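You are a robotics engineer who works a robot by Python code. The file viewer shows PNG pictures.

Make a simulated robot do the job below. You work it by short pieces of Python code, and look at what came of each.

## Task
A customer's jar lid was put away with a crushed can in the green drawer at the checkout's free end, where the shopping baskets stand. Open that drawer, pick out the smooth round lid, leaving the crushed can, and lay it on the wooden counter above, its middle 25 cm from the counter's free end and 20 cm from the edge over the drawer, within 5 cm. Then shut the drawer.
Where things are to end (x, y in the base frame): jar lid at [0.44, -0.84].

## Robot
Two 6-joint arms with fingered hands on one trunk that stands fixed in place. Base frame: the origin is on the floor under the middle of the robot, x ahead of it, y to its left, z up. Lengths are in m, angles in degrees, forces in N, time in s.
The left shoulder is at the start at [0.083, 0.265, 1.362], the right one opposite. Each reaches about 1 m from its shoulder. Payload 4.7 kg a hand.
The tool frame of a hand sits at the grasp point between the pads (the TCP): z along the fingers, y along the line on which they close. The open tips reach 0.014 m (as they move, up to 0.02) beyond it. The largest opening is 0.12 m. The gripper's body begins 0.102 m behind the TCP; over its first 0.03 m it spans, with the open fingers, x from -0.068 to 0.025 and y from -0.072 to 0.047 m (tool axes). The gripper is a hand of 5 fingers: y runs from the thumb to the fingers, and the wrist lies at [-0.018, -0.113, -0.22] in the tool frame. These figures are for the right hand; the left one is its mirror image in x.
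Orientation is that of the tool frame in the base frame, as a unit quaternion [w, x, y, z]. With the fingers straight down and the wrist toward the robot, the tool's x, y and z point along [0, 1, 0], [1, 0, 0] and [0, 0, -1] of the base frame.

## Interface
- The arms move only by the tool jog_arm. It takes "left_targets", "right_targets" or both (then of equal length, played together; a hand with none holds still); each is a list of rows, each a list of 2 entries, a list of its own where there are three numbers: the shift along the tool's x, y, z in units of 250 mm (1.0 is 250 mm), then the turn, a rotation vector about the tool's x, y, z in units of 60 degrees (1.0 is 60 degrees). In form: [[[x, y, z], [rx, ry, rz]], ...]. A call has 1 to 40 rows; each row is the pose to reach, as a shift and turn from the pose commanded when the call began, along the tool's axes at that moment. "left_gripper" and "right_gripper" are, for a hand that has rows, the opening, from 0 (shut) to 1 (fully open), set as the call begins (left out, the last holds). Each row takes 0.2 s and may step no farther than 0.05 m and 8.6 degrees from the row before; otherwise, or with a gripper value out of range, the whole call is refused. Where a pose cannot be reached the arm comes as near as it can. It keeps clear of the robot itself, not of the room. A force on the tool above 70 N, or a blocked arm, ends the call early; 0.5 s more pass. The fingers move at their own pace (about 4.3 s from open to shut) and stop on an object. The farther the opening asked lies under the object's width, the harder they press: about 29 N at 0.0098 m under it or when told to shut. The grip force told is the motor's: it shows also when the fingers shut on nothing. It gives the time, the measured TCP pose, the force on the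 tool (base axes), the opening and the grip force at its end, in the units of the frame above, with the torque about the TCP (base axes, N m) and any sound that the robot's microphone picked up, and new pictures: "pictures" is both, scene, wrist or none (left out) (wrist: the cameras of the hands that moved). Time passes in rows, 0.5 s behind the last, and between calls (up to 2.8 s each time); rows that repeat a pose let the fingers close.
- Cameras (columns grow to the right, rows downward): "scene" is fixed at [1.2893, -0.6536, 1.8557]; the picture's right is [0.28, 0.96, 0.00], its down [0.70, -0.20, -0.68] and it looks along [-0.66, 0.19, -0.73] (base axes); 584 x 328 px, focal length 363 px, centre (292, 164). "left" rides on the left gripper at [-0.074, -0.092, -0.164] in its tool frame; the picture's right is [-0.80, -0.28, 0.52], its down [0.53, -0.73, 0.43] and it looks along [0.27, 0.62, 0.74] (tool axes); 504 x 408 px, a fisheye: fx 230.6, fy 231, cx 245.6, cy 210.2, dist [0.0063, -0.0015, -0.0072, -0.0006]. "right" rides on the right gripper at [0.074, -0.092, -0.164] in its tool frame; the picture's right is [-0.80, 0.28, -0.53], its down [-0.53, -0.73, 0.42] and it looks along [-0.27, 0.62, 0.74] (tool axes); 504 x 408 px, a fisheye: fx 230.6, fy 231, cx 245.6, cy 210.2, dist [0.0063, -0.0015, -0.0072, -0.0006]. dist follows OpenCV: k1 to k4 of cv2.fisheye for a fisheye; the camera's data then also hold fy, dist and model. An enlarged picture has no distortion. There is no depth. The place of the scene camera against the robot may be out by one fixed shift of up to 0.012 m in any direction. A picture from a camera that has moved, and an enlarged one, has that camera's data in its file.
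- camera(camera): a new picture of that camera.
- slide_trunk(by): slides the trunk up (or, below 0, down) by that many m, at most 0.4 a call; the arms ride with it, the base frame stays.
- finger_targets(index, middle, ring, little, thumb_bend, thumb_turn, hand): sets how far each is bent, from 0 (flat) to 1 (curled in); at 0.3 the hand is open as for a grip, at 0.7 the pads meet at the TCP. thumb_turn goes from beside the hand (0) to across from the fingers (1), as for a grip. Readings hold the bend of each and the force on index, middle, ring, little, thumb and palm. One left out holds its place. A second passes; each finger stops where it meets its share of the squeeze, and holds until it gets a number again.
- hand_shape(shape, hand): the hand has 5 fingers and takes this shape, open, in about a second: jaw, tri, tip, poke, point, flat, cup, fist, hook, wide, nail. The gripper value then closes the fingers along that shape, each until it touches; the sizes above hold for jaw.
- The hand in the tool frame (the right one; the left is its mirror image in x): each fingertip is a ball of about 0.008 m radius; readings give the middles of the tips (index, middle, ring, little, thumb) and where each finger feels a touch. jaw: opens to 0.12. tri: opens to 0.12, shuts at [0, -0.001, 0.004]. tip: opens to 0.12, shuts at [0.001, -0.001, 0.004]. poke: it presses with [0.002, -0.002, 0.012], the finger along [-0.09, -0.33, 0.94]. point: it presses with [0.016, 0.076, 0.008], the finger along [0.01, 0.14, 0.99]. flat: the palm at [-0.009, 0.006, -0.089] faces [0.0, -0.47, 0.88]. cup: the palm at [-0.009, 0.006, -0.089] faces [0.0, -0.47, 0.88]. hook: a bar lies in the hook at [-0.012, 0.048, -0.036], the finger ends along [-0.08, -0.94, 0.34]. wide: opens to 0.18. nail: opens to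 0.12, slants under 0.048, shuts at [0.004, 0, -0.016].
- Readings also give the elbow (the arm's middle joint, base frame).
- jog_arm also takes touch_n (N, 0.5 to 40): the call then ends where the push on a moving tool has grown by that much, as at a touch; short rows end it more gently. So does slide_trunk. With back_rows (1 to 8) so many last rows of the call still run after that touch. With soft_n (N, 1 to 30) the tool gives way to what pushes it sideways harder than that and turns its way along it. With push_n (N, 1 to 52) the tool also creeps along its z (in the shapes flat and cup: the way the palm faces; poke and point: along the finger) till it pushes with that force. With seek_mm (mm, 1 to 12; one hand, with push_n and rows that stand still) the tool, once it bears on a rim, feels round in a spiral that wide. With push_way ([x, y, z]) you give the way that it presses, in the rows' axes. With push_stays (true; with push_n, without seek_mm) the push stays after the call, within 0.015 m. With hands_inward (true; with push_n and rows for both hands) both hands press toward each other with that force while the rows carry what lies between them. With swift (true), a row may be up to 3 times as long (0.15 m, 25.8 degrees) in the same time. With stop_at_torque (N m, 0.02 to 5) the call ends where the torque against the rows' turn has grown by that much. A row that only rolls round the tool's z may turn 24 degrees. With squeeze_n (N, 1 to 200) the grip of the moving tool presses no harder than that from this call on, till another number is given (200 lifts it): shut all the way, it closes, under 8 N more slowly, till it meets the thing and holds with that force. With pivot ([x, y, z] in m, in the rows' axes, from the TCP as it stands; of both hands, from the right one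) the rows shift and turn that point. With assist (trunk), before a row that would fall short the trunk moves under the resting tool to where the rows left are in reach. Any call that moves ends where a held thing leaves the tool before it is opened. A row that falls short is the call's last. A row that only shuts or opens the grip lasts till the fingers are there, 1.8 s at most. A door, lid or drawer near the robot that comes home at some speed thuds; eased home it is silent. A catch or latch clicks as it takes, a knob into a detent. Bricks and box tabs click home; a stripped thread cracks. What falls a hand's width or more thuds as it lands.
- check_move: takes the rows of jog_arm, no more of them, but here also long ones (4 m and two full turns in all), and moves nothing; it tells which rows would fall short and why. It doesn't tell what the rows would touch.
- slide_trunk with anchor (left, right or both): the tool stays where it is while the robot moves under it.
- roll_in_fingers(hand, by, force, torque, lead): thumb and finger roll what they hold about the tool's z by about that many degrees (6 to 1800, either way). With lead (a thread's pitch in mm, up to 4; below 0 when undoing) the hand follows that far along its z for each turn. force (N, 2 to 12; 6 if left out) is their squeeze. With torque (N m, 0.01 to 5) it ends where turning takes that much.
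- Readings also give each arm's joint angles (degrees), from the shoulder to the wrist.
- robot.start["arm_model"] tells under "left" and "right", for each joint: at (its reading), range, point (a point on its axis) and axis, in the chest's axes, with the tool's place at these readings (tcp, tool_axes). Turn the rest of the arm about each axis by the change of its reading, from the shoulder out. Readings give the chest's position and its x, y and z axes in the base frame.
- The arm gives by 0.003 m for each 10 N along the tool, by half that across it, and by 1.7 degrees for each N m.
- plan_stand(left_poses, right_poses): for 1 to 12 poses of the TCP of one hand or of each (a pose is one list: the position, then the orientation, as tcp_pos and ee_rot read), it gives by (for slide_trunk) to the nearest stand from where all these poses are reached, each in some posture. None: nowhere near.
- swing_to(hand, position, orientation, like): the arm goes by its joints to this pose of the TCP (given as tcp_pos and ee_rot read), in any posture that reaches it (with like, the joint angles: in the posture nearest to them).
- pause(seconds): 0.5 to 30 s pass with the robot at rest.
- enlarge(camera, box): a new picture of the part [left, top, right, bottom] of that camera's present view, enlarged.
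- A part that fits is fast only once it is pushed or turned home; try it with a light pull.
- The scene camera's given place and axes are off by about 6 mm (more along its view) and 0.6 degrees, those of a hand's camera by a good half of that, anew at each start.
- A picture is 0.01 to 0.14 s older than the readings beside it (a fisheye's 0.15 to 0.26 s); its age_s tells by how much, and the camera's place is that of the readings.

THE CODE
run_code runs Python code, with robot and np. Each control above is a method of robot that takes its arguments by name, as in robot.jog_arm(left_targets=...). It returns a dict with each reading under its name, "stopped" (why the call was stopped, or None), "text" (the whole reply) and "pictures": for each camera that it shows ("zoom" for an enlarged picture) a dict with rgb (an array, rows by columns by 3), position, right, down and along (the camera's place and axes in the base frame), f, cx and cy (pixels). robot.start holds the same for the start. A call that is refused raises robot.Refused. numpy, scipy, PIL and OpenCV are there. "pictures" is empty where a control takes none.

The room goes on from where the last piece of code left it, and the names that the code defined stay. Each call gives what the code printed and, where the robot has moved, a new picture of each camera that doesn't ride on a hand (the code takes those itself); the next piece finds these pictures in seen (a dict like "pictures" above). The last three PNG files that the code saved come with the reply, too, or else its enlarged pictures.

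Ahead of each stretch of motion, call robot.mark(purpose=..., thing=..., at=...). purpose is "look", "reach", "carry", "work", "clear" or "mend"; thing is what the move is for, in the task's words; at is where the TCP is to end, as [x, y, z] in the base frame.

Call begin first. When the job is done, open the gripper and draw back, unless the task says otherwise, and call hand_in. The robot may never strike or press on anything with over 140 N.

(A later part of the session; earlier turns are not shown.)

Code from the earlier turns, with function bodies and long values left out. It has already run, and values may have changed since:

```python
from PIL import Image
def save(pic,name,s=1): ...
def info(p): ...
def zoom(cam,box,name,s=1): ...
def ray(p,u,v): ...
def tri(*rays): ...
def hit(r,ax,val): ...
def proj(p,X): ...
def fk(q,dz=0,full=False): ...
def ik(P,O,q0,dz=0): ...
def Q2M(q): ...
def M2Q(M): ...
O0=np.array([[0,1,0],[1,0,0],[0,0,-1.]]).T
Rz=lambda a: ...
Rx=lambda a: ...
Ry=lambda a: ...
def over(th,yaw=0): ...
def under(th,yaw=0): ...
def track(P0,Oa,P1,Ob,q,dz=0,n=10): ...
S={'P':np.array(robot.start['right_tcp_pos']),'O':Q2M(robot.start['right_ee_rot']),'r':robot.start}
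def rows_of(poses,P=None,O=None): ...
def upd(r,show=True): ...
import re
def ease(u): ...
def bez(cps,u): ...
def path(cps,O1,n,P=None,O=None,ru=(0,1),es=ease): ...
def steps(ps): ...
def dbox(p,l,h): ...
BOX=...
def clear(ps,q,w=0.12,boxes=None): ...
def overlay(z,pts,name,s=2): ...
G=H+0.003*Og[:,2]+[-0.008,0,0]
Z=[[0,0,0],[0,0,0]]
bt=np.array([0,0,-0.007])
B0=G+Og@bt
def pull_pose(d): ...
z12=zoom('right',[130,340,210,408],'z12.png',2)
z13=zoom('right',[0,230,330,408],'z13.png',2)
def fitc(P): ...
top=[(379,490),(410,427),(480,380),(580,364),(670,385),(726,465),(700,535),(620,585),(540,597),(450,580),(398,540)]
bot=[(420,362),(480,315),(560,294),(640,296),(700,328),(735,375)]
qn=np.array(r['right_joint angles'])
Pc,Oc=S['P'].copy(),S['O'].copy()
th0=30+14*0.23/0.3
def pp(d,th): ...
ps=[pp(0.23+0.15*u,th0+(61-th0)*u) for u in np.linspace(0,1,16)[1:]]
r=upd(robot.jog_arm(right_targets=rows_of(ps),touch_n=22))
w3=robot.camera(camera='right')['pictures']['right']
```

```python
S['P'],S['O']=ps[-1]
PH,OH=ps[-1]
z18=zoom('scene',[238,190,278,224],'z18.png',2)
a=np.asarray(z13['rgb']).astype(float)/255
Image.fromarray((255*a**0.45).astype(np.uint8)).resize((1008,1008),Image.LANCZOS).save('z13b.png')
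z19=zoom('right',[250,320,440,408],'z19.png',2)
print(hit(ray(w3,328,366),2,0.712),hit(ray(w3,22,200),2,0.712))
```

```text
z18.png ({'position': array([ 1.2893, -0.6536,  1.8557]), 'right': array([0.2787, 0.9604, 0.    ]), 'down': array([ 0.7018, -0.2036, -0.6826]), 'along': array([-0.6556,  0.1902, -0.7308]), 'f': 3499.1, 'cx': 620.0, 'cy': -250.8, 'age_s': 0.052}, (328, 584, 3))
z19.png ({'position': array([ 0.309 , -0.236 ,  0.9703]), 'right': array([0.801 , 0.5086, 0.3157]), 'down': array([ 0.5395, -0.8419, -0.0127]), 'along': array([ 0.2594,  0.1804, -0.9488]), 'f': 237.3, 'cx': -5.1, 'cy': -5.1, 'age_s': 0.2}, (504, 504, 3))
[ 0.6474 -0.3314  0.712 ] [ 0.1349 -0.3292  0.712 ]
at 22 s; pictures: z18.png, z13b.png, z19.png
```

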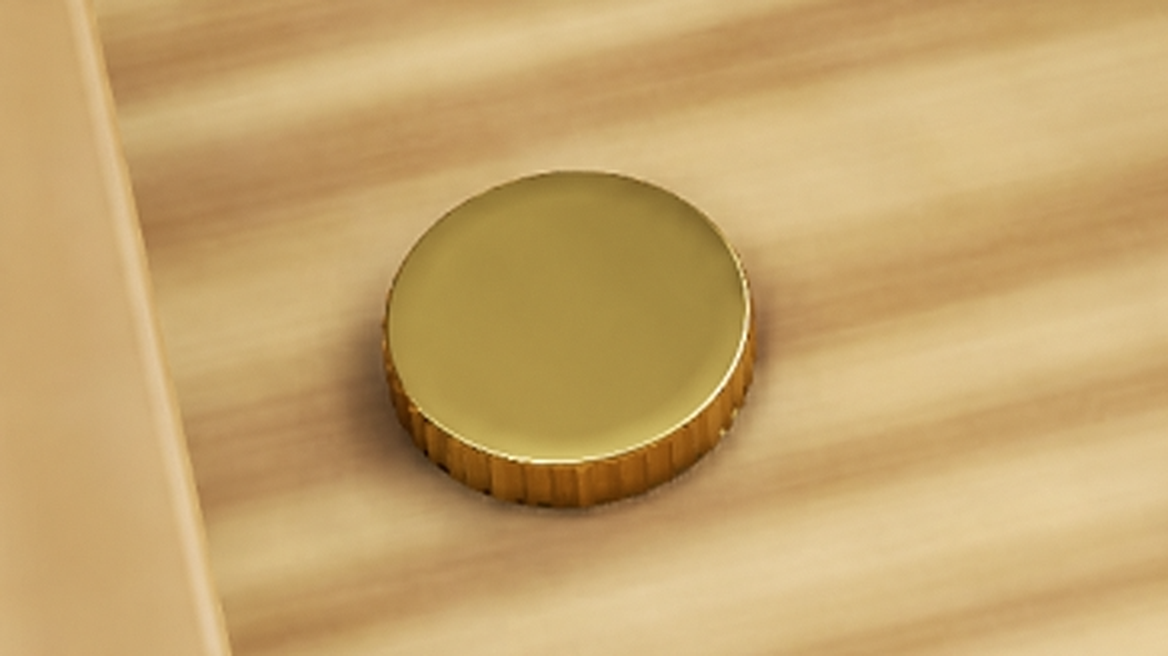

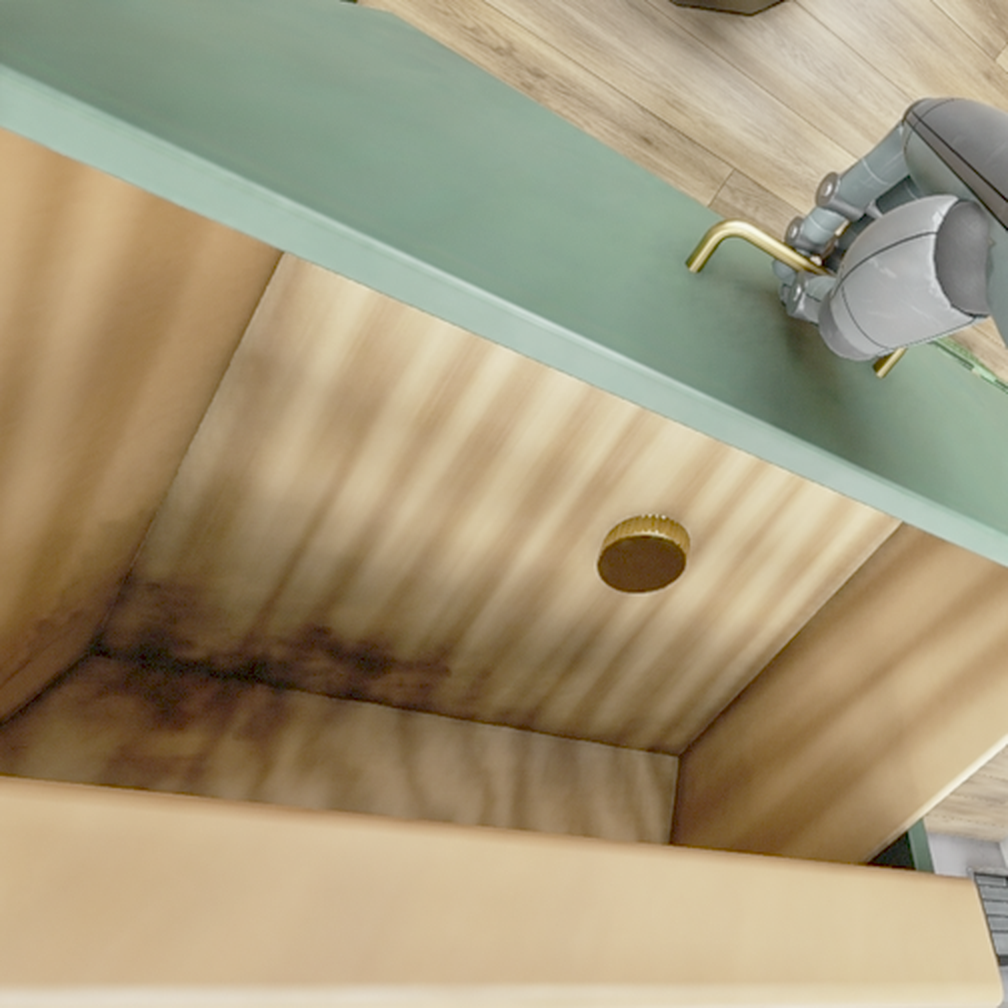

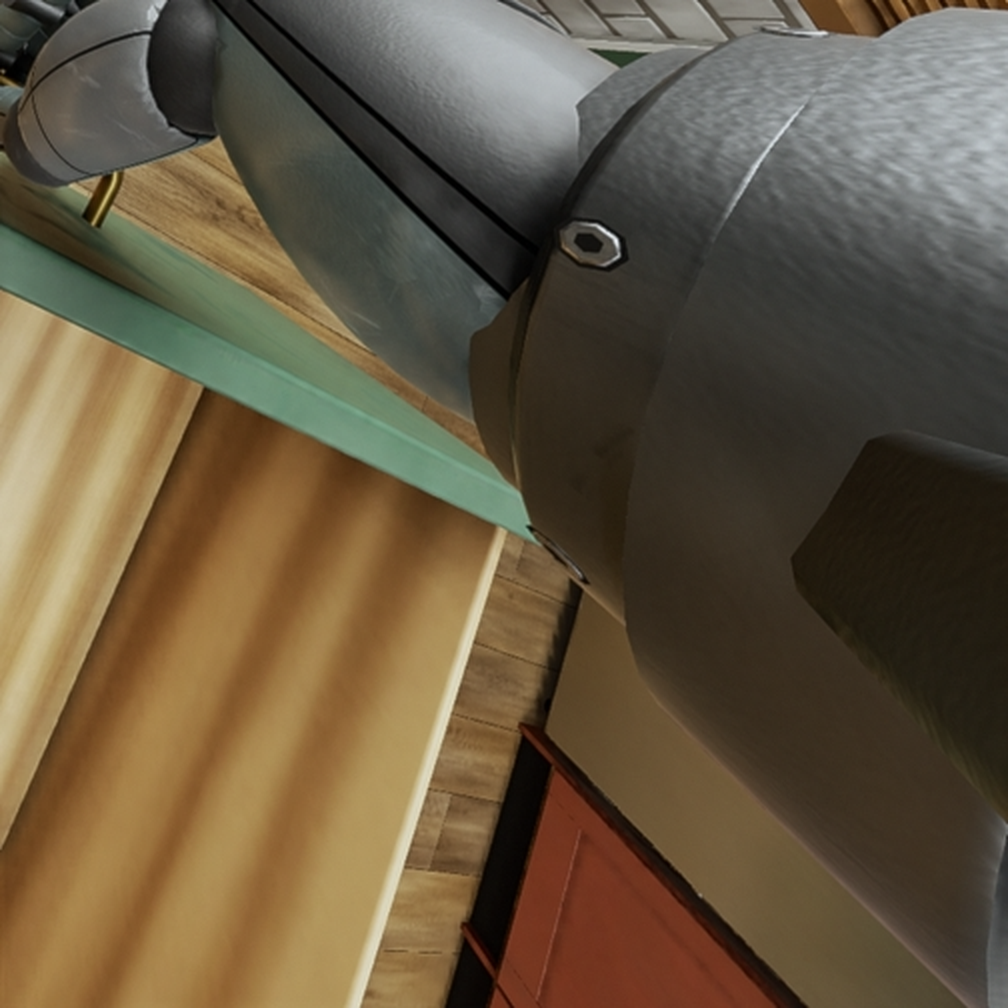

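```python
top2=[(388,325),(410,255),(470,198),(570,171),(660,190),(725,240),(749,310),(725,385),(650,443),(550,462),(470,447),(410,398)]
bot2=[(410,430),(450,475),(520,503),(590,508),(660,484),(720,440),(750,385)]
for z in (0.72,0.725,0.73): print('top',z,fitc([hit(ray(z18,u/2,v/2),2,z) for u,v in top2]))
for z in (0.705,0.71,0.715): print('bot',z,fitc([hit(ray(z18,u/2,v/2),2,z) for u,v in bot2]))
CH=np.array([0.0042,-0.0021,1.3579+0.09])
BOX['front']=([0.11,-0.286,0.70],[0.67,-0.267,0.865]);BOX['sideA']=([0.12,-0.65,0.70],[0.135,-0.28,0.85]);BOX['sideB']=([0.645,-0.65,0.70],[0.66,-0.28,0.85])
O1=Rz(-12)@under(78)
ps1=path([PH-0.035*OH[:,2],[0.384,-0.222,0.88],[0.388,-0.245,0.925]],O1,9,ru=(0.1,1));print(steps(ps1))
qn=np.array(r['right_joint angles']);clear(ps1,qn,0.014)
LID=np.array([0.448,-0.549,0.728])
ps2=path([[0.40,-0.33,0.98],[0.44,-0.49,0.93],[0.448,-0.535,0.785]],O0,18,P=ps1[-1][0],O=O1);clear(ps2,qn,0.09)
print(robot.check_move(right_targets=rows_of(ps1+ps2))['text'])
```

```text
top 0.72 (array([ 0.4479, -0.5497]), np.float64(0.0722), np.float64(0.0006))
top 0.725 (array([ 0.4516, -0.5501]), np.float64(0.0719), np.float64(0.0005))
top 0.73 (array([ 0.4553, -0.5506]), np.float64(0.0716), np.float64(0.0005))
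bot 0.705 (array([ 0.4479, -0.5494]), np.float64(0.0725), np.float64(0.0004))
bot 0.71 (array([ 0.4515, -0.5498]), np.float64(0.0722), np.float64(0.0004))
bot 0.715 (array([ 0.4552, -0.5503]), np.float64(0.0719), np.float64(0.0004))
(np.float64(0.02573864400317198), np.float64(3.781671187570869))
0 [ 0.382 -0.233  0.787] [ -4.  -7.   0. 102.   1. -98. -92.] 0.0 [(0.008, 'thumb', 'front'), (0.027, 'palm', 'front')]
1 [ 0.382 -0.23   0.797] [  -4.   -7.    0.  103.    2. -100.  -91.] 0.0 [(0.012, 'thumb', 'front'), (0.032, 'palm', 'front')]
2 [ 0.382 -0.226  0.814] [  -4.   -7.    0.  106.    4. -102.  -89.] 0.0 [(0.015, 'thumb', 'front'), (0.04, 'palm', 'front')]
3 [ 0.383 -0.225  0.836] [  -3.   -5.    0.  110.    9. -105.  -85.] 0.0 [(0.017, 'thumb', 'front'), (0.045, 'index', 'front')]
4 [ 0.384 -0.226  0.862] [  -3.   -3.    0.  114.   15. -109.  -80.] 0.0 [(0.015, 'thumb', 'front'), (0.042, 'ring', 'front')]
5 [ 0.385 -0.231  0.887] [  -2.    1.    0.  117.   22. -111.  -74.] 0.0 [(0.021, 'thumb', 'front'), (0.04, 'ring', 'front')]
6 [ 0.387 -0.237  0.907] [  -1.    5.    0.  120.   29. -111.  -68.] 0.0 [(0.035, 'thumb', 'front'), (0.045, 'ring', 'front')]
7 [ 0.388 -0.243  0.92 ] [  -1.    8.    0.  121.   34. -111.  -63.] 0.0 [(0.047, 'thumb', 'front'), (0.051, 'ring', 'front')]
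8 [ 0.388 -0.245  0.925] [  -1.    9.    0.  122.   36. -111.  -62.] 0.0 [(0.051, 'thumb', 'front'), (0.054, 'ring', 'front')]
0 [ 0.388 -0.247  0.926] [  -1.   10.    0.  122.   36. -110.  -61.] 0.0 [(0.061, 'thumb', 'front'), (0.071, 'ring', 'front')]
1 [ 0.389 -0.254  0.93 ] [  -1.   11.    0.  123.   38. -109.  -58.] 0.0 [(0.066, 'thumb', 'front'), (0.068, 'ring', 'front')]
2 [ 0.391 -0.265  0.935] [  -1.   14.    0.  123.   40. -107.  -54.] 0.0 [(0.064, 'ring', 'front'), (0.067, 'index', 'front')]
3 [ 0.394 -0.28   0.941] [  -2.   17.    0.  124.   42. -104.  -49.] 0.0 [(0.06, 'ring', 'front'), (0.062, 'index', 'front')]
4 [ 0.397 -0.3    0.945] [ -3.  22.   0. 124.  45. -99. -44.] 0.0 [(0.059, 'index', 'front'), (0.061, 'ring', 'front')]
5 [ 0.402 -0.323  0.947] [ -4.  26.   0. 124.  47. -94. -39.] 0.0 [(0.059, 'index', 'front'), (0.065, 'ring', 'front')]
6 [ 0.407 -0.349  0.945] [ -5.  31.   0. 122.  49. -88. -34.] 0.0 [(0.061, 'index', 'front'), (0.075, 'ring', 'front')]
7 [ 0.413 -0.377  0.94 ] [ -7.  35.   0. 120.  50. -81. -29.] 0.0 [(0.071, 'index', 'front'), (0.093, 'ring', 'front')]
8 [ 0.42  -0.405  0.93 ] [ -9.  38.   0. 117.  50. -74. -26.] 0.0 [(0.088, 'index', 'front'), (0.116, 'ring', 'front')]
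9 [ 0.426 -0.432  0.916] [-10.  40.   0. 114.  50. -68. -22.] 0.0 [(0.11, 'index', 'front'), (0.143, 'ring', 'front')]
10 [ 0.431 -0.458  0.899] [-11.  41.   0. 110.  49. -62. -19.] 0.0 [(0.135, 'index', 'front'), (0.14, 'palm', 'counter')]
11 [ 0.436 -0.48   0.878] [-12.  40.   0. 106.  47. -57. -16.] 0.0 [(0.109, 'palm', 'counter'), (0.116, 'little', 'counter')]
12 [ 0.44  -0.499  0.857] [-12.  40.   0. 101.  46. -53. -14.] 0.0 [(0.081, 'palm', 'counter'), (0.088, 'knl', 'counter')]
13 [ 0.444 -0.513  0.835] [-12.  38.   0.  97.  44. -49. -12.] 0.0 [(0.058, 'palm', 'counter'), (0.062, 'knl', 'counter')]
14 [ 0.446 -0.523  0.816] [-11.  37.   0.  93.  42. -46. -10.] 0.0 [(0.041, 'palm', 'counter'), (0.046, 'knl', 'counter')]
15 [ 0.447 -0.53   0.8  ] [-11.  36.   0.  90.  41. -44.  -8.] 0.0 [(0.031, 'palm', 'counter'), (0.036, 'knl', 'counter')]
16 [ 0.448 -0.534  0.789] [-11.  35.   0.  88.  40. -42.  -7.] 0.0 [(0.026, 'palm', 'counter'), (0.031, 'knl', 'counter')]
17 [ 0.448 -0.535  0.785] [-10.  35.   0.  88.  39. -41.  -7.] 0.0 [(0.025, 'palm', 'counter'), (0.029, 'knl', 'counter')]
every row is in reach
right fingertips at the last pose, as now bent (base frame): [[0.452, -0.526, 0.782], [0.449, -0.547, 0.782], [0.453, -0.567, 0.787], [0.455, -0.585, 0.802], [0.441, -0.534, 0.785]]
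at 22 s; pictures: scene
```

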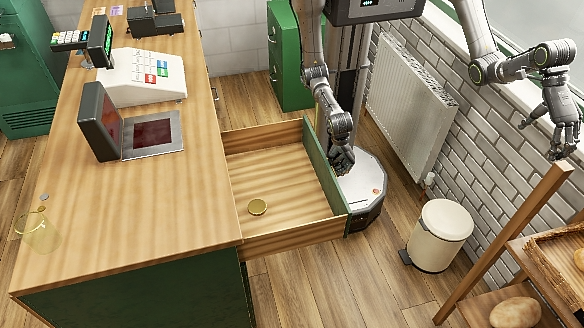

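```python
robot.mark(purpose='clear',thing='green drawer handle',at=ps1[-1][0].tolist())
r=robot.jog_arm(right_targets=[Z],right_gripper=0.125)
print(r['right_gripper_width'],r['right_finger forces'],r['right_contact_force'],r['right_tcp_pos'],r['stopped'])
if r['right_gripper_width']>0.011 and max(r['right_finger forces'])<4 and not r['stopped']:
    r=upd(robot.jog_arm(right_targets=rows_of(ps1)))
    if not r['stopped']: S['P'],S['O']=ps1[-1]
w4=robot.camera(camera='right')['pictures']['right'];save(w4,'w4.png',2)
z20=zoom('scene',[205,110,375,260],'z20.png',2)
```

```text
0.0132 [0.1, 0.0, 0.0, 0.0, 3.4, 0.0] [1.1, 2.9, 0.0] [0.3809, -0.235, 0.7804] None
t: 26.8
right_tcp_pos: [0.385, -0.2436, 0.9275]
right_ee_rot: [-0.012, 0.106, 0.989, -0.103]
right_contact_force: [0.0, 0.5, 0.4]
right_wrist_torque: [-0.03, -0.03, 0.01]
right_gripper_width: 0.0154
right_gripper_force: 0.0
right_shape: jaw
right_bend: [0.65, 0.65, 0.65, 0.65, 0.65, 1.0]
right_finger forces: [0.0, 0.1, 0.1, 0.1, 0.1, 0.0]
right_fingertips: [[0.0078, 0.0165, 0.0051], [-0.0142, 0.0165, 0.0041], [-0.0332, 0.0173, -0.0005], [-0.0501, 0.0191, -0.0151], [0.0001, -0.0176, 0.0032]]
right_joint angles: [-1.3, 8.7, 0.0, 123.3, 35.9, -111.4, -61.0]
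right_elbow: [0.0898, -0.3338, 1.0245]
right joints allow a turn about the tool's z of: [50.0, 0.0]
trunk travel left (down, up): [-0.924, 0.016]
chest position: [0.0048, 0.0006, 1.4456]
chest axes: [[1.0, 0.0, -0.0034], [0.0, 1.0, -0.0002], [0.0034, 0.0002, 1.0]]
z20.png ({'position': array([ 1.2893, -0.6536,  1.8557]), 'right': array([0.2787, 0.9604, 0.    ]), 'down': array([ 0.7018, -0.2036, -0.6826]), 'along': array([-0.6556,  0.1902, -0.7308]), 'f': 793.1, 'cx': 296.4, 'cy': 118.1, 'age_s': 0.052}, (328, 584, 3))
at 27 s; pictures: scene, w4.png, z20.png
```

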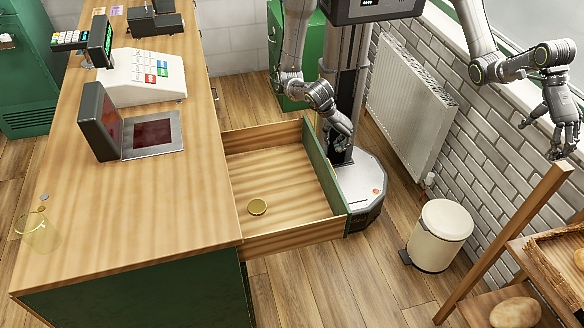

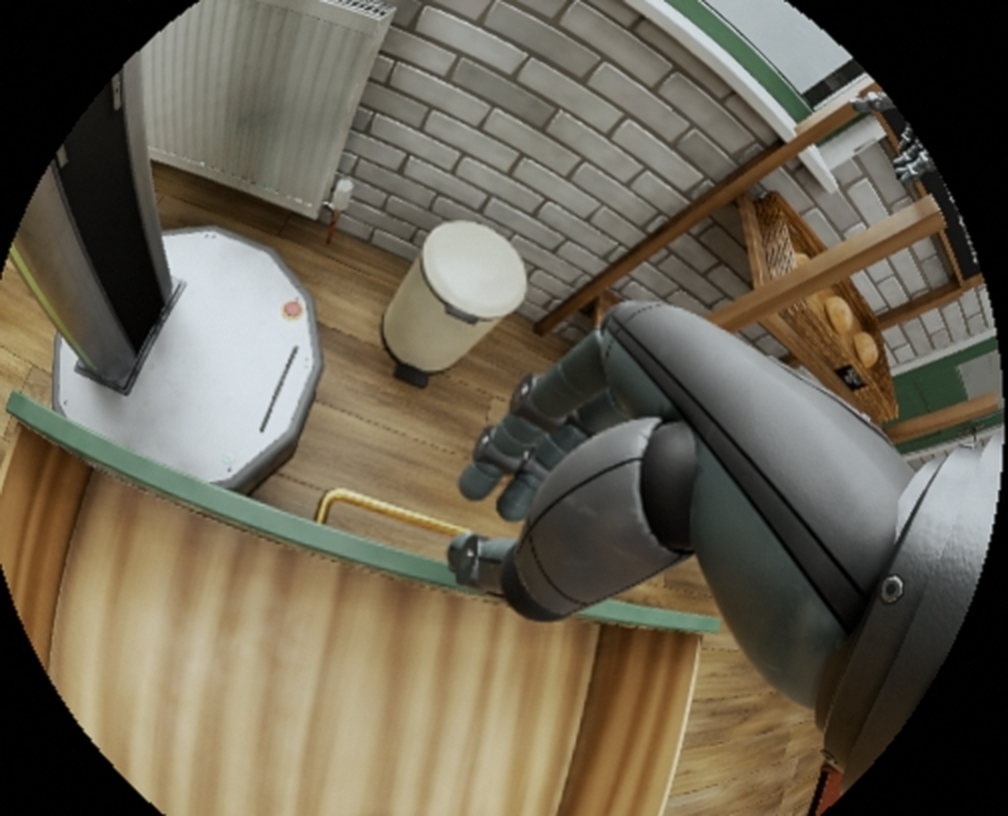

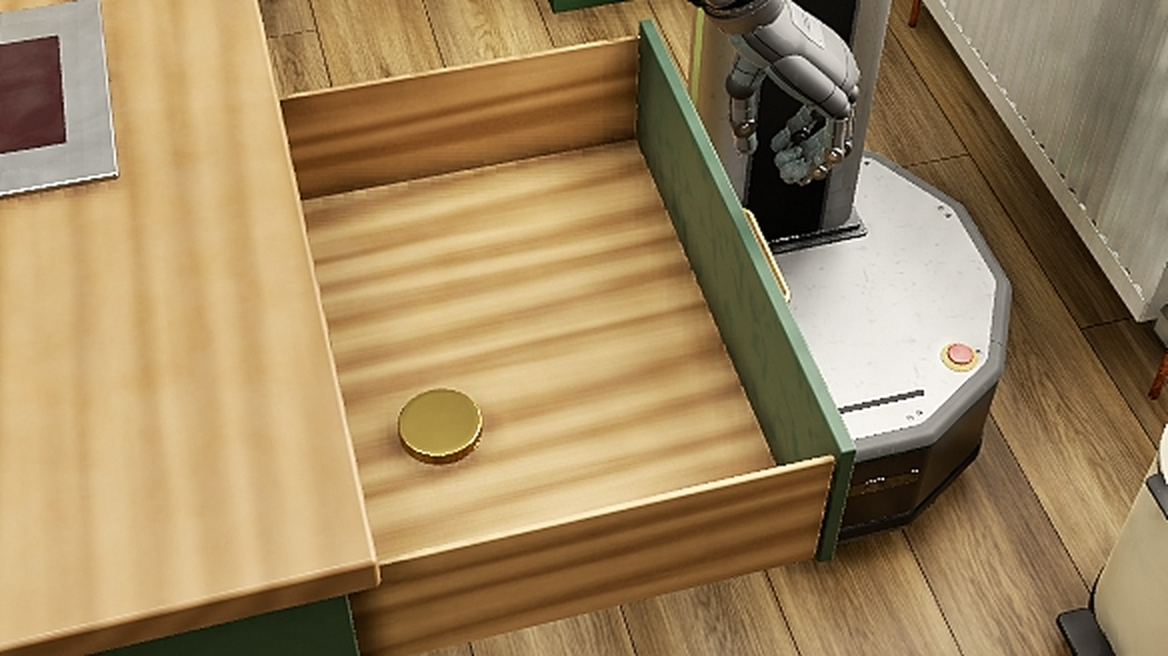

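```python
upd(r,False)
PL=np.array([0.449,-0.54,0.775])
ps2=path([[0.40,-0.33,0.97],[0.44,-0.49,0.93],PL],O0,18);print(steps(ps2))
robot.mark(purpose='reach',thing='jar lid',at=[0.449,-0.55,0.725])
r=upd(robot.jog_arm(right_targets=rows_of(ps2),right_gripper=0.79))
w5=robot.camera(camera='right')['pictures']['right'];save(w5,'w5.png',2)
c=proj(w5,[0.449,-0.552,0.725])
z21=zoom('right',[int(c[0]-75),int(c[1]-75),int(c[0]+75),int(c[1]+75)],'z21.png',2)
z22=zoom('scene',[215,120,295,230],'z22.png',2)
```

```text
(np.float64(0.031946856460312534), np.float64(6.517050101449795))
t: 30.9
right_tcp_pos: [0.4524, -0.5409, 0.7746]
right_ee_rot: [-0.001, 0.705, 0.709, 0.002]
right_contact_force: [-1.0, -0.3, -0.1]
right_wrist_torque: [-0.03, 0.01, 0.03]
right_gripper_width: 0.0949
right_gripper_force: 0.1
right_shape: jaw
right_bend: [0.38, 0.38, 0.38, 0.38, 0.38, 0.99]
right_finger forces: [0.0, 0.1, 0.0, 0.1, 0.0, 0.0]
right_fingertips: [[0.0073, 0.0551, 0.0049], [-0.0127, 0.0552, 0.0056], [-0.0328, 0.0559, -0.0007], [-0.0513, 0.0582, -0.0171], [-0.0008, -0.0564, 0.0044]]
right_joint angles: [-10.1, 34.7, 0.0, 85.6, 41.2, -39.8, -9.0]
right_elbow: [0.0281, -0.5101, 1.0939]
right joints allow a turn about the tool's z of: [180.0, -150.0]
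trunk travel left (down, up): [-0.924, 0.016]
chest position: [0.0052, -0.0022, 1.4466]
chest axes: [[1.0, 0.0, -0.0032], [0.0, 1.0, 0.001], [0.0032, -0.001, 1.0]]
z21.png ({'position': array([ 0.3607, -0.4675,  0.9392]), 'right': array([ 0.2831, -0.8036,  0.5236]), 'down': array([-0.729, -0.535, -0.427]), 'along': array([ 0.6232, -0.2608, -0.7373]), 'f': 633.0, 'cx': 319.0, 'cy': 17.9, 'age_s': 0.195}, (504, 504, 3))
z22.png ({'position': array([ 1.2893, -0.6536,  1.8557]), 'right': array([0.2787, 0.9604, 0.    ]), 'down': array([ 0.7018, -0.2036, -0.6826]), 'along': array([-0.6556,  0.1902, -0.7308]), 'f': 1081.6, 'cx': 402.3, 'cy': 131.2, 'age_s': 0.047}, (328, 584, 3))
at 31 s; pictures: scene, w5.png, z21.png, z22.png
```

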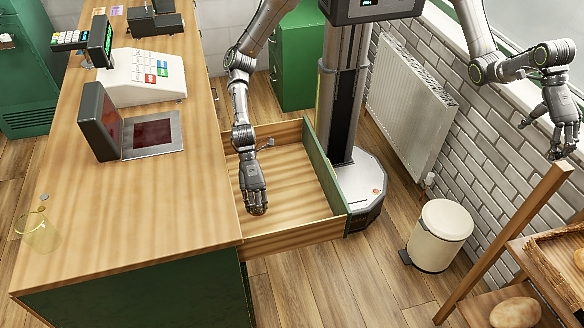

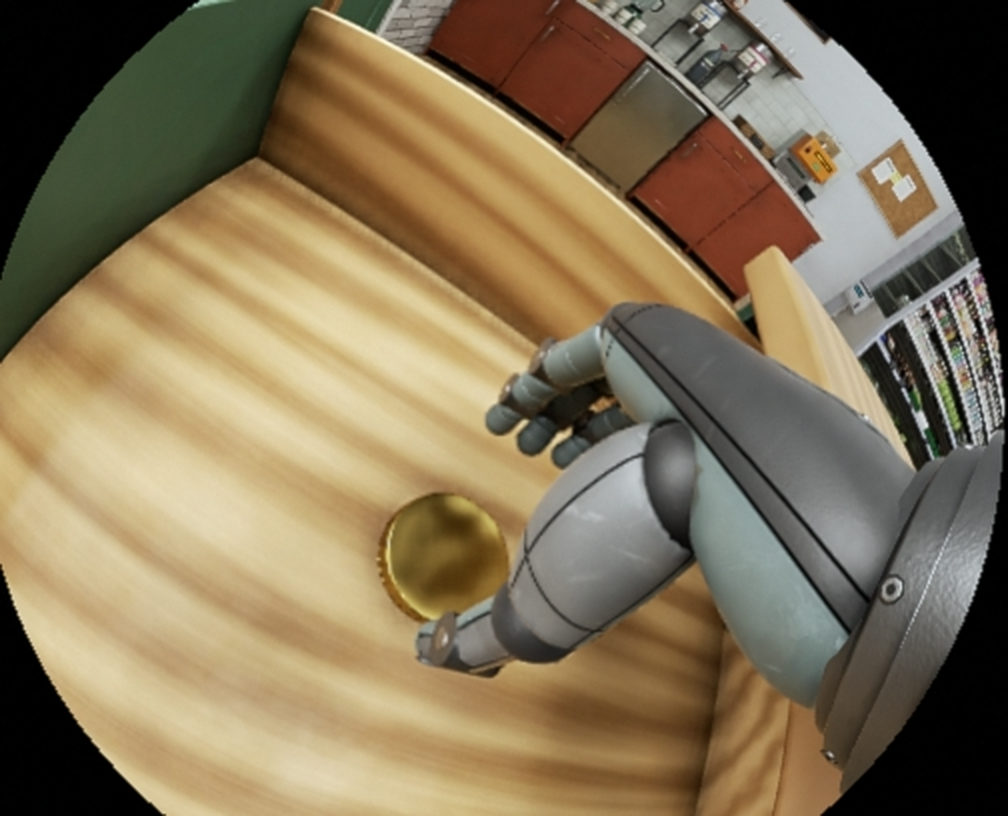

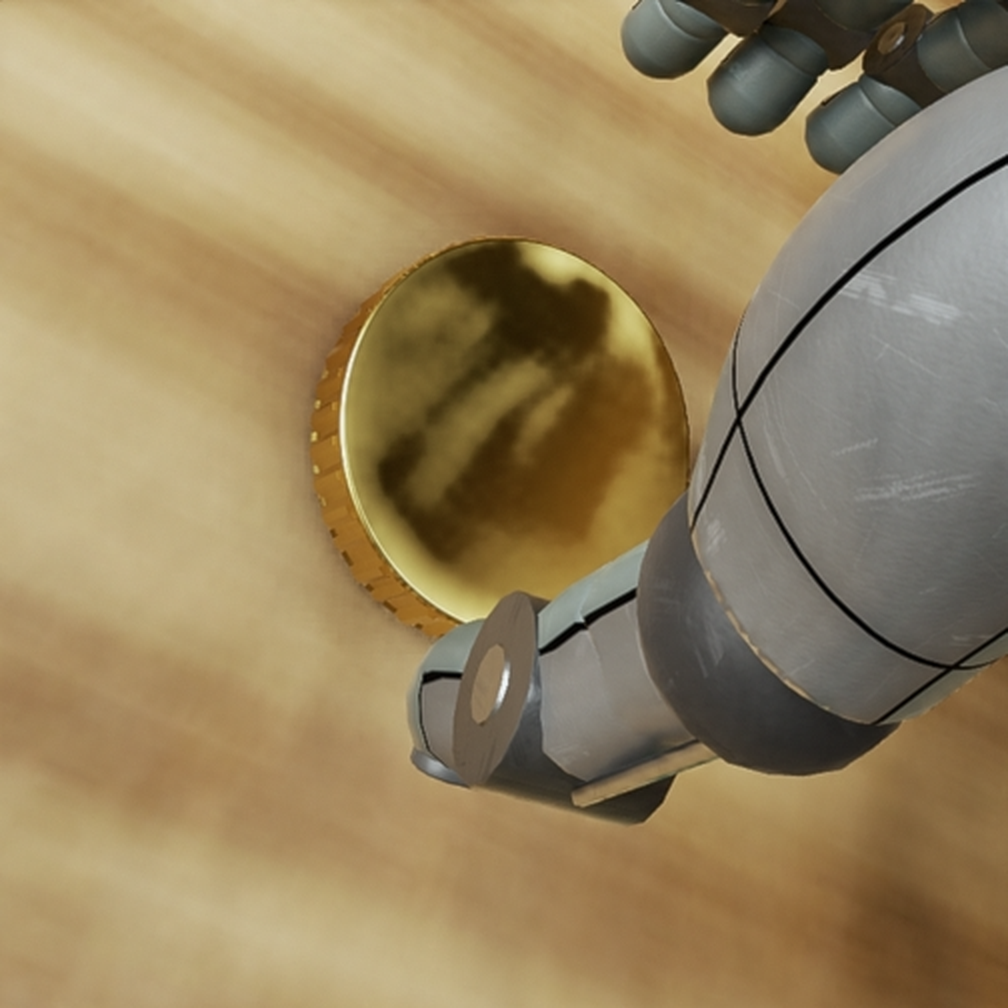

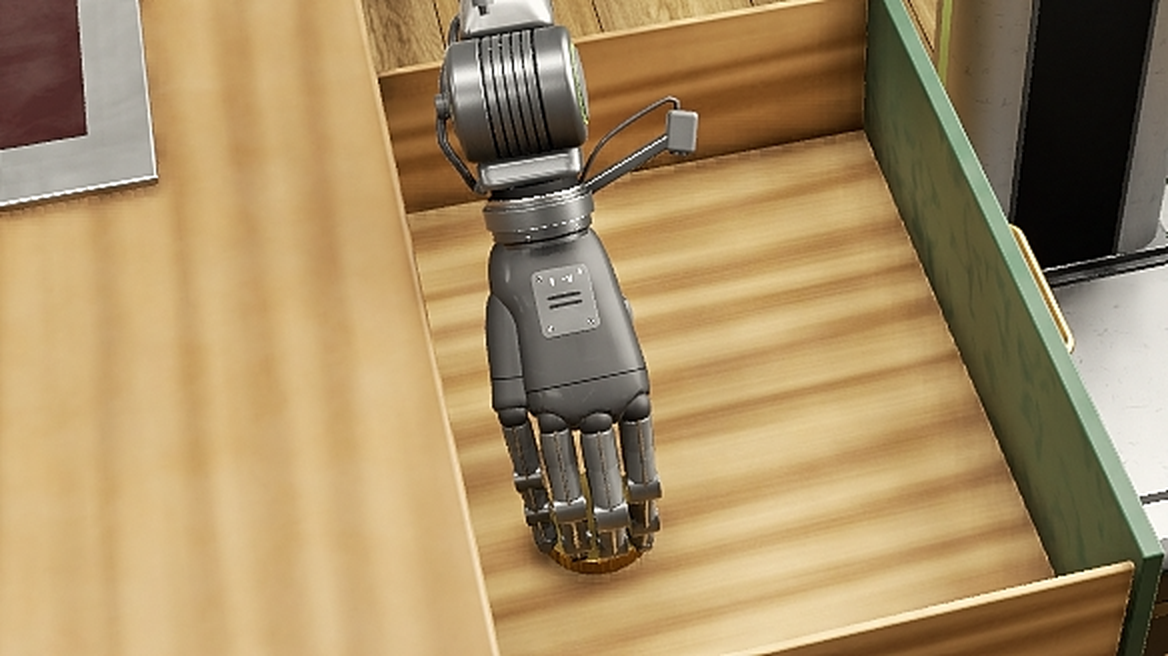

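```python
top3=[(341,420),(350,355),(385,292),(440,252),(505,238),(570,253),(630,297),(672,365),(689,440),(358,515),(400,578),(450,617)]
for z in (0.715,0.72,0.725,0.73): print('top',z,fitc([hit(ray(z21,u/2-1.5,v/2-4),2,z) for u,v in top3]))
for z in (0.70,0.705,0.71,0.715): print(z,hit(ray(w5,129,78),2,z),hit(ray(w4,299,312),2,z),hit(ray(w4,46,233),2,z))
```

```text
top 0.715 (array([ 0.4538, -0.5532]), np.float64(0.0751), np.float64(0.0002))
top 0.72 (array([ 0.4517, -0.5513]), np.float64(0.0734), np.float64(0.0002))
top 0.725 (array([ 0.4496, -0.5494]), np.float64(0.0718), np.float64(0.0002))
top 0.73 (array([ 0.4476, -0.5475]), np.float64(0.0701), np.float64(0.0002))
0.7 [ 0.6636 -0.2699  0.7   ] [ 0.6542 -0.2798  0.7   ] [ 0.127  -0.2759  0.7   ]
0.705 [ 0.6573 -0.274   0.705 ] [ 0.6498 -0.2798  0.705 ] [ 0.1291 -0.276   0.705 ]
0.71 [ 0.6509 -0.2781  0.71  ] [ 0.6455 -0.2799  0.71  ] [ 0.1313 -0.2761  0.71  ]
0.715 [ 0.6446 -0.2823  0.715 ] [ 0.6412 -0.2799  0.715 ] [ 0.1335 -0.2762  0.715 ]
at 31 s; pictures: none, as the robot has not moved
```

```python
GL=np.array([0.450,-0.548,0.7245])
robot.mark(purpose='reach',thing='jar lid',at=GL.tolist())
ps=path([[0.450,-0.548,0.755],GL],O0,12,es=lambda u:1-(1-u)**1.5)
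r=upd(robot.jog_arm(right_targets=rows_of(ps),touch_n=3))
print(r['stopped'])
z23=zoom('right',[175,170,335,330],'z23.png',2)
```

```text
t: 33.7
right_tcp_pos: [0.4503, -0.5468, 0.7253]
right_ee_rot: [0.004, 0.705, 0.709, 0.001]
right_contact_force: [-0.6, -0.8, -0.8]
right_wrist_torque: [0.03, 0.0, 0.02]
right_gripper_width: 0.0949
right_gripper_force: 0.1
right_shape: jaw
right_bend: [0.38, 0.38, 0.38, 0.38, 0.38, 0.99]
right_finger forces: [0.0, 0.0, 0.0, 0.1, 0.0, 0.1]
right_fingertips: [[0.0073, 0.0551, 0.0049], [-0.0127, 0.0552, 0.0056], [-0.0328, 0.0559, -0.0007], [-0.0513, 0.0582, -0.0171], [-0.0008, -0.0564, 0.0044]]
right_joint angles: [-7.7, 31.7, 0.0, 75.1, 45.2, -33.6, -18.3]
right_elbow: [0.0455, -0.4908, 1.0802]
right joints allow a turn about the tool's z of: [190.0, -100.0]
trunk travel left (down, up): [-0.924, 0.016]
chest position: [0.0053, -0.0021, 1.4466]
chest axes: [[1.0, 0.0, -0.0032], [0.0, 1.0, 0.001], [0.0032, -0.001, 1.0]]
None
z23.png ({'position': array([ 0.3588, -0.4733,  0.889 ]), 'right': array([ 0.2794, -0.8001,  0.5309]), 'down': array([-0.7286, -0.5367, -0.4255]), 'along': array([ 0.6255, -0.2681, -0.7328]), 'f': 629.9, 'cx': 219.3, 'cy': 119.8, 'age_s': 0.205}, (504, 504, 3))
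at 34 s; pictures: scene, z23.png
```

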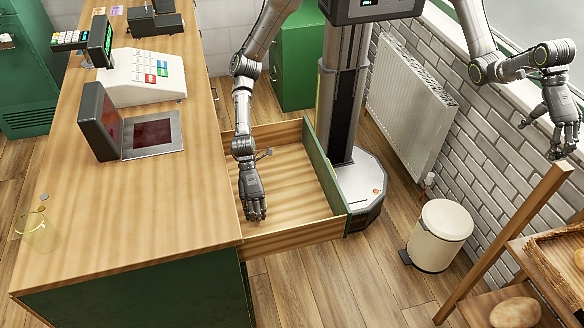

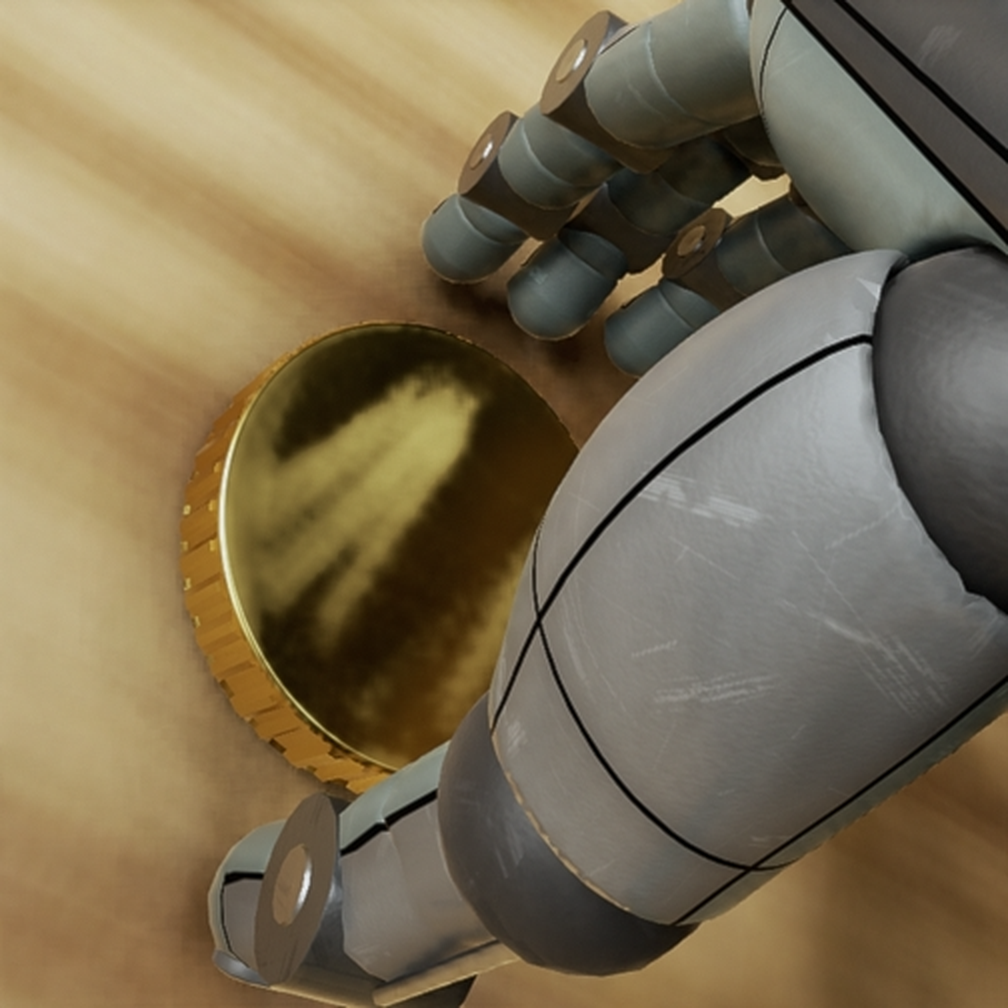

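```python
top4=[(219,505),(230,445),(265,380),(320,338),(385,324),(455,338),(520,378),(570,437),(228,590),(265,670),(320,733),(380,768)]
for z in (0.718,0.72,0.722,0.725,0.728): print('top',z,fitc([hit(ray(z23,u/2-1.5,v/2-4),2,z) for u,v in top4]),fitc([hit(ray(z21,u/2-1.5,v/2-4),2,z) for u,v in top3]))
z24=zoom('scene',[236,190,278,232],'z24.png',2)
tips=[S['P']+S['O']@np.array(t) for t in r['right_fingertips']]
overlay(z24,tips,'z24.png');print(np.array(tips))
```

```text
top 0.718 (array([ 0.4526, -0.5522]), np.float64(0.0745), np.float64(0.0002)) (array([ 0.4525, -0.5521]), np.float64(0.0741), np.float64(0.0002))
top 0.72 (array([ 0.4515, -0.5513]), np.float64(0.0736), np.float64(0.0002)) (array([ 0.4517, -0.5513]), np.float64(0.0734), np.float64(0.0002))
top 0.722 (array([ 0.4504, -0.5503]), np.float64(0.0727), np.float64(0.0002)) (array([ 0.4509, -0.5506]), np.float64(0.0728), np.float64(0.0002))
top 0.725 (array([ 0.4488, -0.549 ]), np.float64(0.0714), np.float64(0.0002)) (array([ 0.4496, -0.5494]), np.float64(0.0718), np.float64(0.0002))
top 0.728 (array([ 0.4471, -0.5476]), np.float64(0.0701), np.float64(0.0002)) (array([ 0.4484, -0.5483]), np.float64(0.0708), np.float64(0.0002))
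z24.png ({'position': array([ 1.2893, -0.6536,  1.8557]), 'right': array([0.2787, 0.9604, 0.    ]), 'down': array([ 0.7018, -0.2036, -0.6826]), 'along': array([-0.6556,  0.1902, -0.7308]), 'f': 2832.6, 'cx': 565.3, 'cy': -203.0, 'age_s': 0.023}, (328, 584, 3))
[[ 0.5054 -0.5392  0.7208]
 [ 0.5056 -0.5592  0.7201]
 [ 0.5064 -0.5793  0.7265]
 [ 0.5087 -0.5977  0.743 ]
 [ 0.3939 -0.5479  0.7205]]
at 34 s; pictures: z24.png
```

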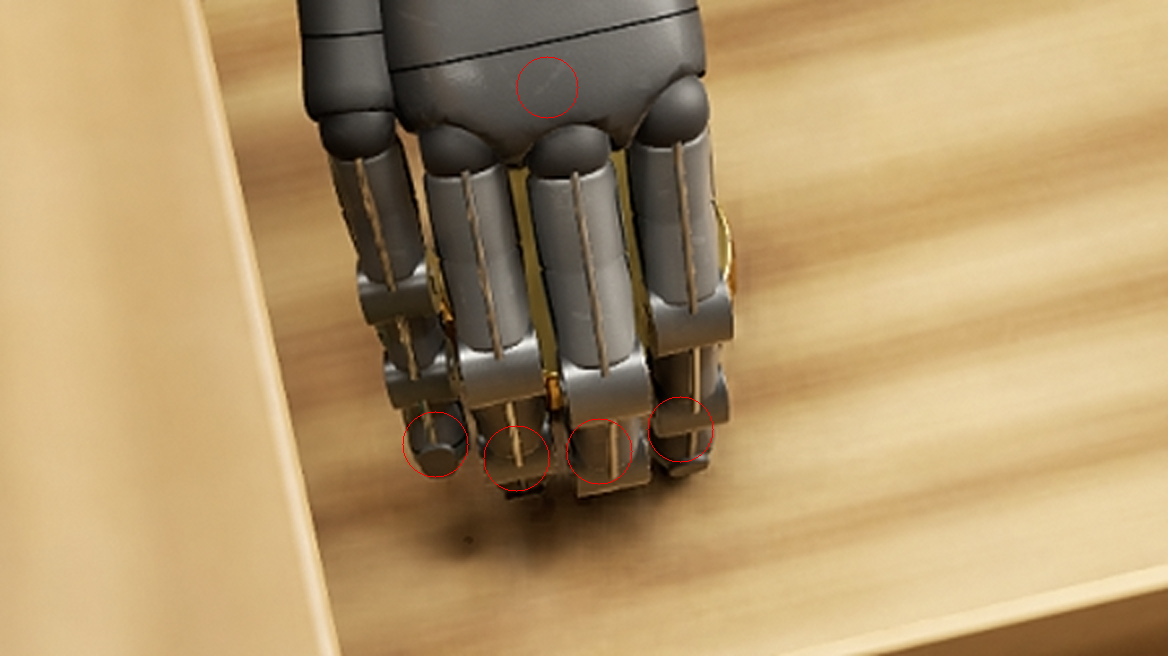

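```python
robot.mark(purpose='reach',thing='jar lid',at=(S['P']-[0,0,0.0022]).tolist())
P1=S['P']+[0,0,-0.0022]
ps=[(S['P']+[0,0,-0.0012],S['O'])]+[(P1,S['O'])]*6
r=upd(robot.jog_arm(right_targets=rows_of(ps),right_gripper=0.5,squeeze_n=14))
print(r['stopped'])
z23=zoom('right',[175,170,335,330],'z23.png',2)
```

```text
t: 35.3
right_tcp_pos: [0.45, -0.5493, 0.7223]
right_ee_rot: [0.002, 0.706, 0.708, -0.001]
right_contact_force: [-0.5, 0.8, 2.0]
right_mean force: [-0.46, -0.13, 1.97]
right_wrist_torque: [0.01, 0.08, 0.04]
right_gripper_width: 0.0646
right_gripper_force: 13.5
right_shape: jaw
right_bend: [0.49, 0.48, 0.53, 0.53, 0.49, 1.0]
right_finger forces: [7.6, 5.2, 0.1, 0.0, 14.3, 0.0]
right_fingertips: [[0.0066, 0.0391, 0.004], [-0.0128, 0.041, 0.0038], [-0.0322, 0.0337, 0.0005], [-0.0496, 0.0373, -0.0156], [0.0003, -0.0429, 0.0029]]
right_touch: [[0.0055, 0.0354, 0.0034], [-0.0125, 0.0347, 0.0037], -, -, [-0.0011, -0.0385, 0.0045]]
right_joint angles: [-7.5, 31.7, 0.0, 74.5, 45.5, -33.5, -18.8]
right_elbow: [0.0478, -0.489, 1.0812]
right joints allow a turn about the tool's z of: [190.0, -100.0]
trunk travel left (down, up): [-0.924, 0.016]
chest position: [0.0051, -0.0019, 1.4466]
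chest axes: [[1.0, 0.0, -0.0031], [0.0, 1.0, 0.0008], [0.0031, -0.0008, 1.0]]
None
z23.png ({'position': array([ 0.3583, -0.4742,  0.8854]), 'right': array([ 0.2815, -0.7997,  0.5304]), 'down': array([-0.7304, -0.537 , -0.4221]), 'along': array([ 0.6223, -0.2686, -0.7352]), 'f': 629.9, 'cx': 219.3, 'cy': 119.8, 'age_s': 0.189}, (504, 504, 3))
at 35 s; pictures: scene, z23.png
```

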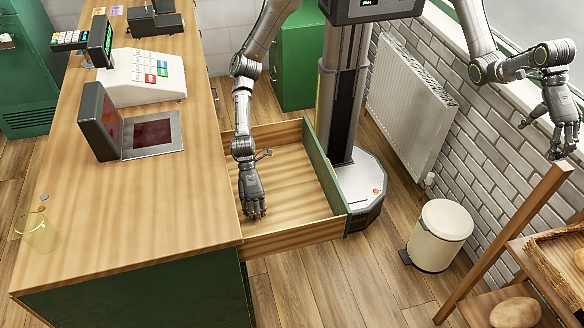

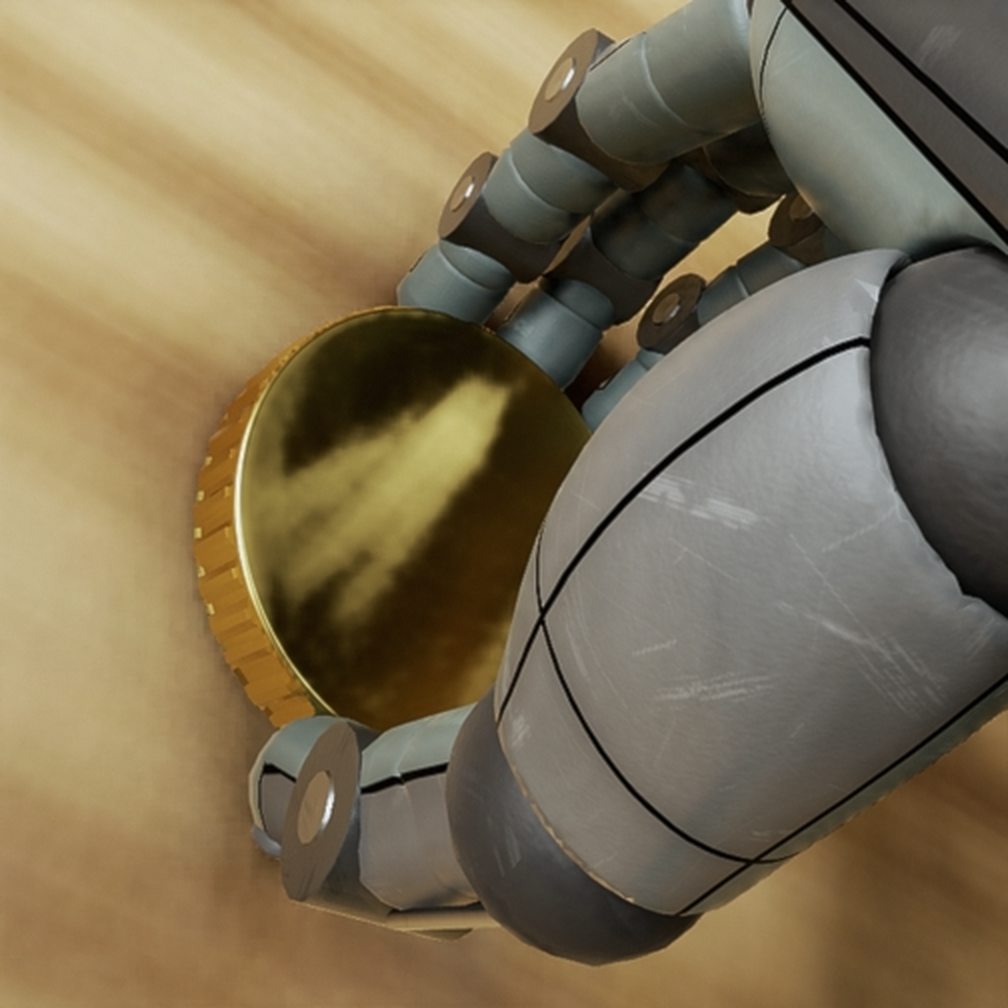

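```python
S['P']=P1.copy()
PT=np.array([0.442,-0.839,0.932])
ps=path([[0.45,-0.545,0.82],[0.45,-0.50,0.96],[0.448,-0.53,1.05],[0.444,-0.74,1.0],[0.442,-0.839,0.98],PT],O0,24);print(steps(ps))
qn=np.array(r['right_joint angles']);clear(ps,qn,0.066)
print([round(min(dbox(p+o@[0.037*np.cos(a),0.037*np.sin(a),0.014],*BOX['counter']) for a in np.arange(0,6.3,.3)),3) for p,o in ps])
print(robot.check_move(right_targets=rows_of(ps+[(PT-[0,0,.03],O0)]))['text'])
```

```text
(np.float64(0.03755161681874544), np.float64(0.01890774617299206))
0 [ 0.45  -0.547  0.726] [ -7.  32.   0.  74.  45. -34. -19.] 0.0 [(0.02, 'palm', 'counter'), (0.026, 'palm', 'cab')]
1 [ 0.45  -0.546  0.735] [ -8.  32.   0.  76.  44. -35. -17.] 0.0 [(0.017, 'palm', 'counter'), (0.026, 'palm', 'cab')]
2 [ 0.45  -0.545  0.749] [ -8.  33.   0.  79.  43. -37. -14.] 0.0 [(0.015, 'palm', 'counter'), (0.027, 'palm', 'cab')]
3 [ 0.45  -0.543  0.769] [ -9.  34.   0.  83.  41. -39. -10.] 0.0 [(0.017, 'palm', 'counter'), (0.023, 'knl', 'counter')]
4 [ 0.45  -0.541  0.794] [-10.  36.   0.  88.  40. -42.  -6.] 0.0 [(0.02, 'palm', 'counter'), (0.024, 'knl', 'counter')]
5 [ 0.45  -0.538  0.823] [-11.  38.   0.  94.  39. -45.  -2.] 0.0 [(0.027, 'knl', 'counter'), (0.029, 'palm', 'counter')]
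6 [ 0.45  -0.537  0.854] [-12.  41.   0.  99.  38. -48.   3.] 0.0 [(0.038, 'little', 'counter'), (0.043, 'knl', 'counter')]
7 [ 0.449 -0.538  0.887] [-13.  44.   0. 103.  39. -50.   7.] 0.0 [(0.036, 'little', 'counter'), (0.054, 'ring', 'counter')]
8 [ 0.449 -0.545  0.917] [-14.  49.   0. 107.  41. -52.  11.] 0.0 [(0.044, 'little', 'counter'), (0.05, 'ring', 'counter')]
9 [ 0.449 -0.559  0.945] [-14.  54.   0. 108.  44. -51.  13.] 0.0 [(0.052, 'ring', 'counter'), (0.06, 'little', 'counter')]
10 [ 0.448 -0.58   0.967] [-15.  59.   0. 108.  48. -49.  15.] 0.0 [(0.06, 'ring', 'counter'), (0.074, 'thumb', 'counter')]
11 [ 0.447 -0.608  0.982] [-16.  64.   0. 106.  54. -45.  13.] 0.0 [(0.072, 'ring', 'counter'), (0.074, 'thumb', 'counter')]
12 [ 0.446 -0.641  0.991] [-17.  68.   0. 102.  61. -41.   8.] 0.0 [(0.077, 'index', 'counter'), (0.078, 'thumb', 'counter')]
13 [ 0.445 -0.679  0.994] [-17.  70.   0.  96.  69. -39.   0.] 0.0 [(0.08, 'index', 'counter'), (0.081, 'thumb', 'counter')]
14 [ 0.445 -0.716  0.992] [-16.  71.   0.  89.  78. -38. -10.] 0.0 [(0.078, 'index', 'counter'), (0.079, 'thumb', 'counter')]
15 [ 0.444 -0.751  0.986] [-14.  70.   0.  81.  86. -38. -20.] 0.0 [(0.072, 'index', 'counter'), (0.073, 'thumb', 'counter')]
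16 [ 0.443 -0.781  0.978] [-11.  69.   0.  74.  91. -40. -30.] 0.0 [(0.064, 'index', 'counter'), (0.065, 'thumb', 'counter')]
17 [ 0.443 -0.804  0.969] [ -8.  68.   0.  67.  95. -42. -37.] 0.0 [(0.055, 'index', 'counter'), (0.056, 'thumb', 'counter')]
18 [ 0.442 -0.821  0.96 ] [ -6.  67.   0.  61.  97. -44. -43.] 0.0 [(0.046, 'index', 'counter'), (0.047, 'thumb', 'counter')]
19 [ 0.442 -0.831  0.951] [ -4.  66.   0.  57.  98. -45. -47.] 0.0 [(0.037, 'index', 'counter'), (0.038, 'thumb', 'counter')]
20 [ 0.442 -0.836  0.944] [ -2.  65.   0.  54.  99. -46. -50.] 0.0 [(0.03, 'index', 'counter'), (0.031, 'thumb', 'counter')]
21 [ 0.442 -0.838  0.938] [ -1.  64.   0.  52.  99. -46. -51.] 0.0 [(0.024, 'index', 'counter'), (0.025, 'thumb', 'counter')]
22 [ 0.442 -0.839  0.933] [ -1.  64.   0.  51.  99. -46. -52.] 0.0 [(0.019, 'index', 'counter'), (0.02, 'thumb', 'counter')]
23 [ 0.442 -0.839  0.932] [ -1.  64.   0.  51.  99. -46. -52.] 0.0 [(0.018, 'index', 'counter'), (0.019, 'thumb', 'counter')]
[np.float64(0.161), np.float64(0.153), np.float64(0.14), np.float64(0.123), np.float64(0.103), np.float64(0.082), np.float64(0.066), np.float64(0.06), np.float64(0.053), np.float64(0.05), np.float64(0.056), np.float64(0.068), np.float64(0.077), np.float64(0.08), np.float64(0.078), np.float64(0.072), np.float64(0.064), np.float64(0.055), np.float64(0.046), np.float64(0.037), np.float64(0.03), np.float64(0.024), np.float64(0.019), np.float64(0.018)]
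every row is in reach
right fingertips at the last pose, as now bent (base frame): [[0.481, -0.833, 0.898], [0.482, -0.853, 0.898], [0.475, -0.873, 0.902], [0.478, -0.89, 0.917], [0.398, -0.84, 0.899]]
at 35 s; pictures: scene
```

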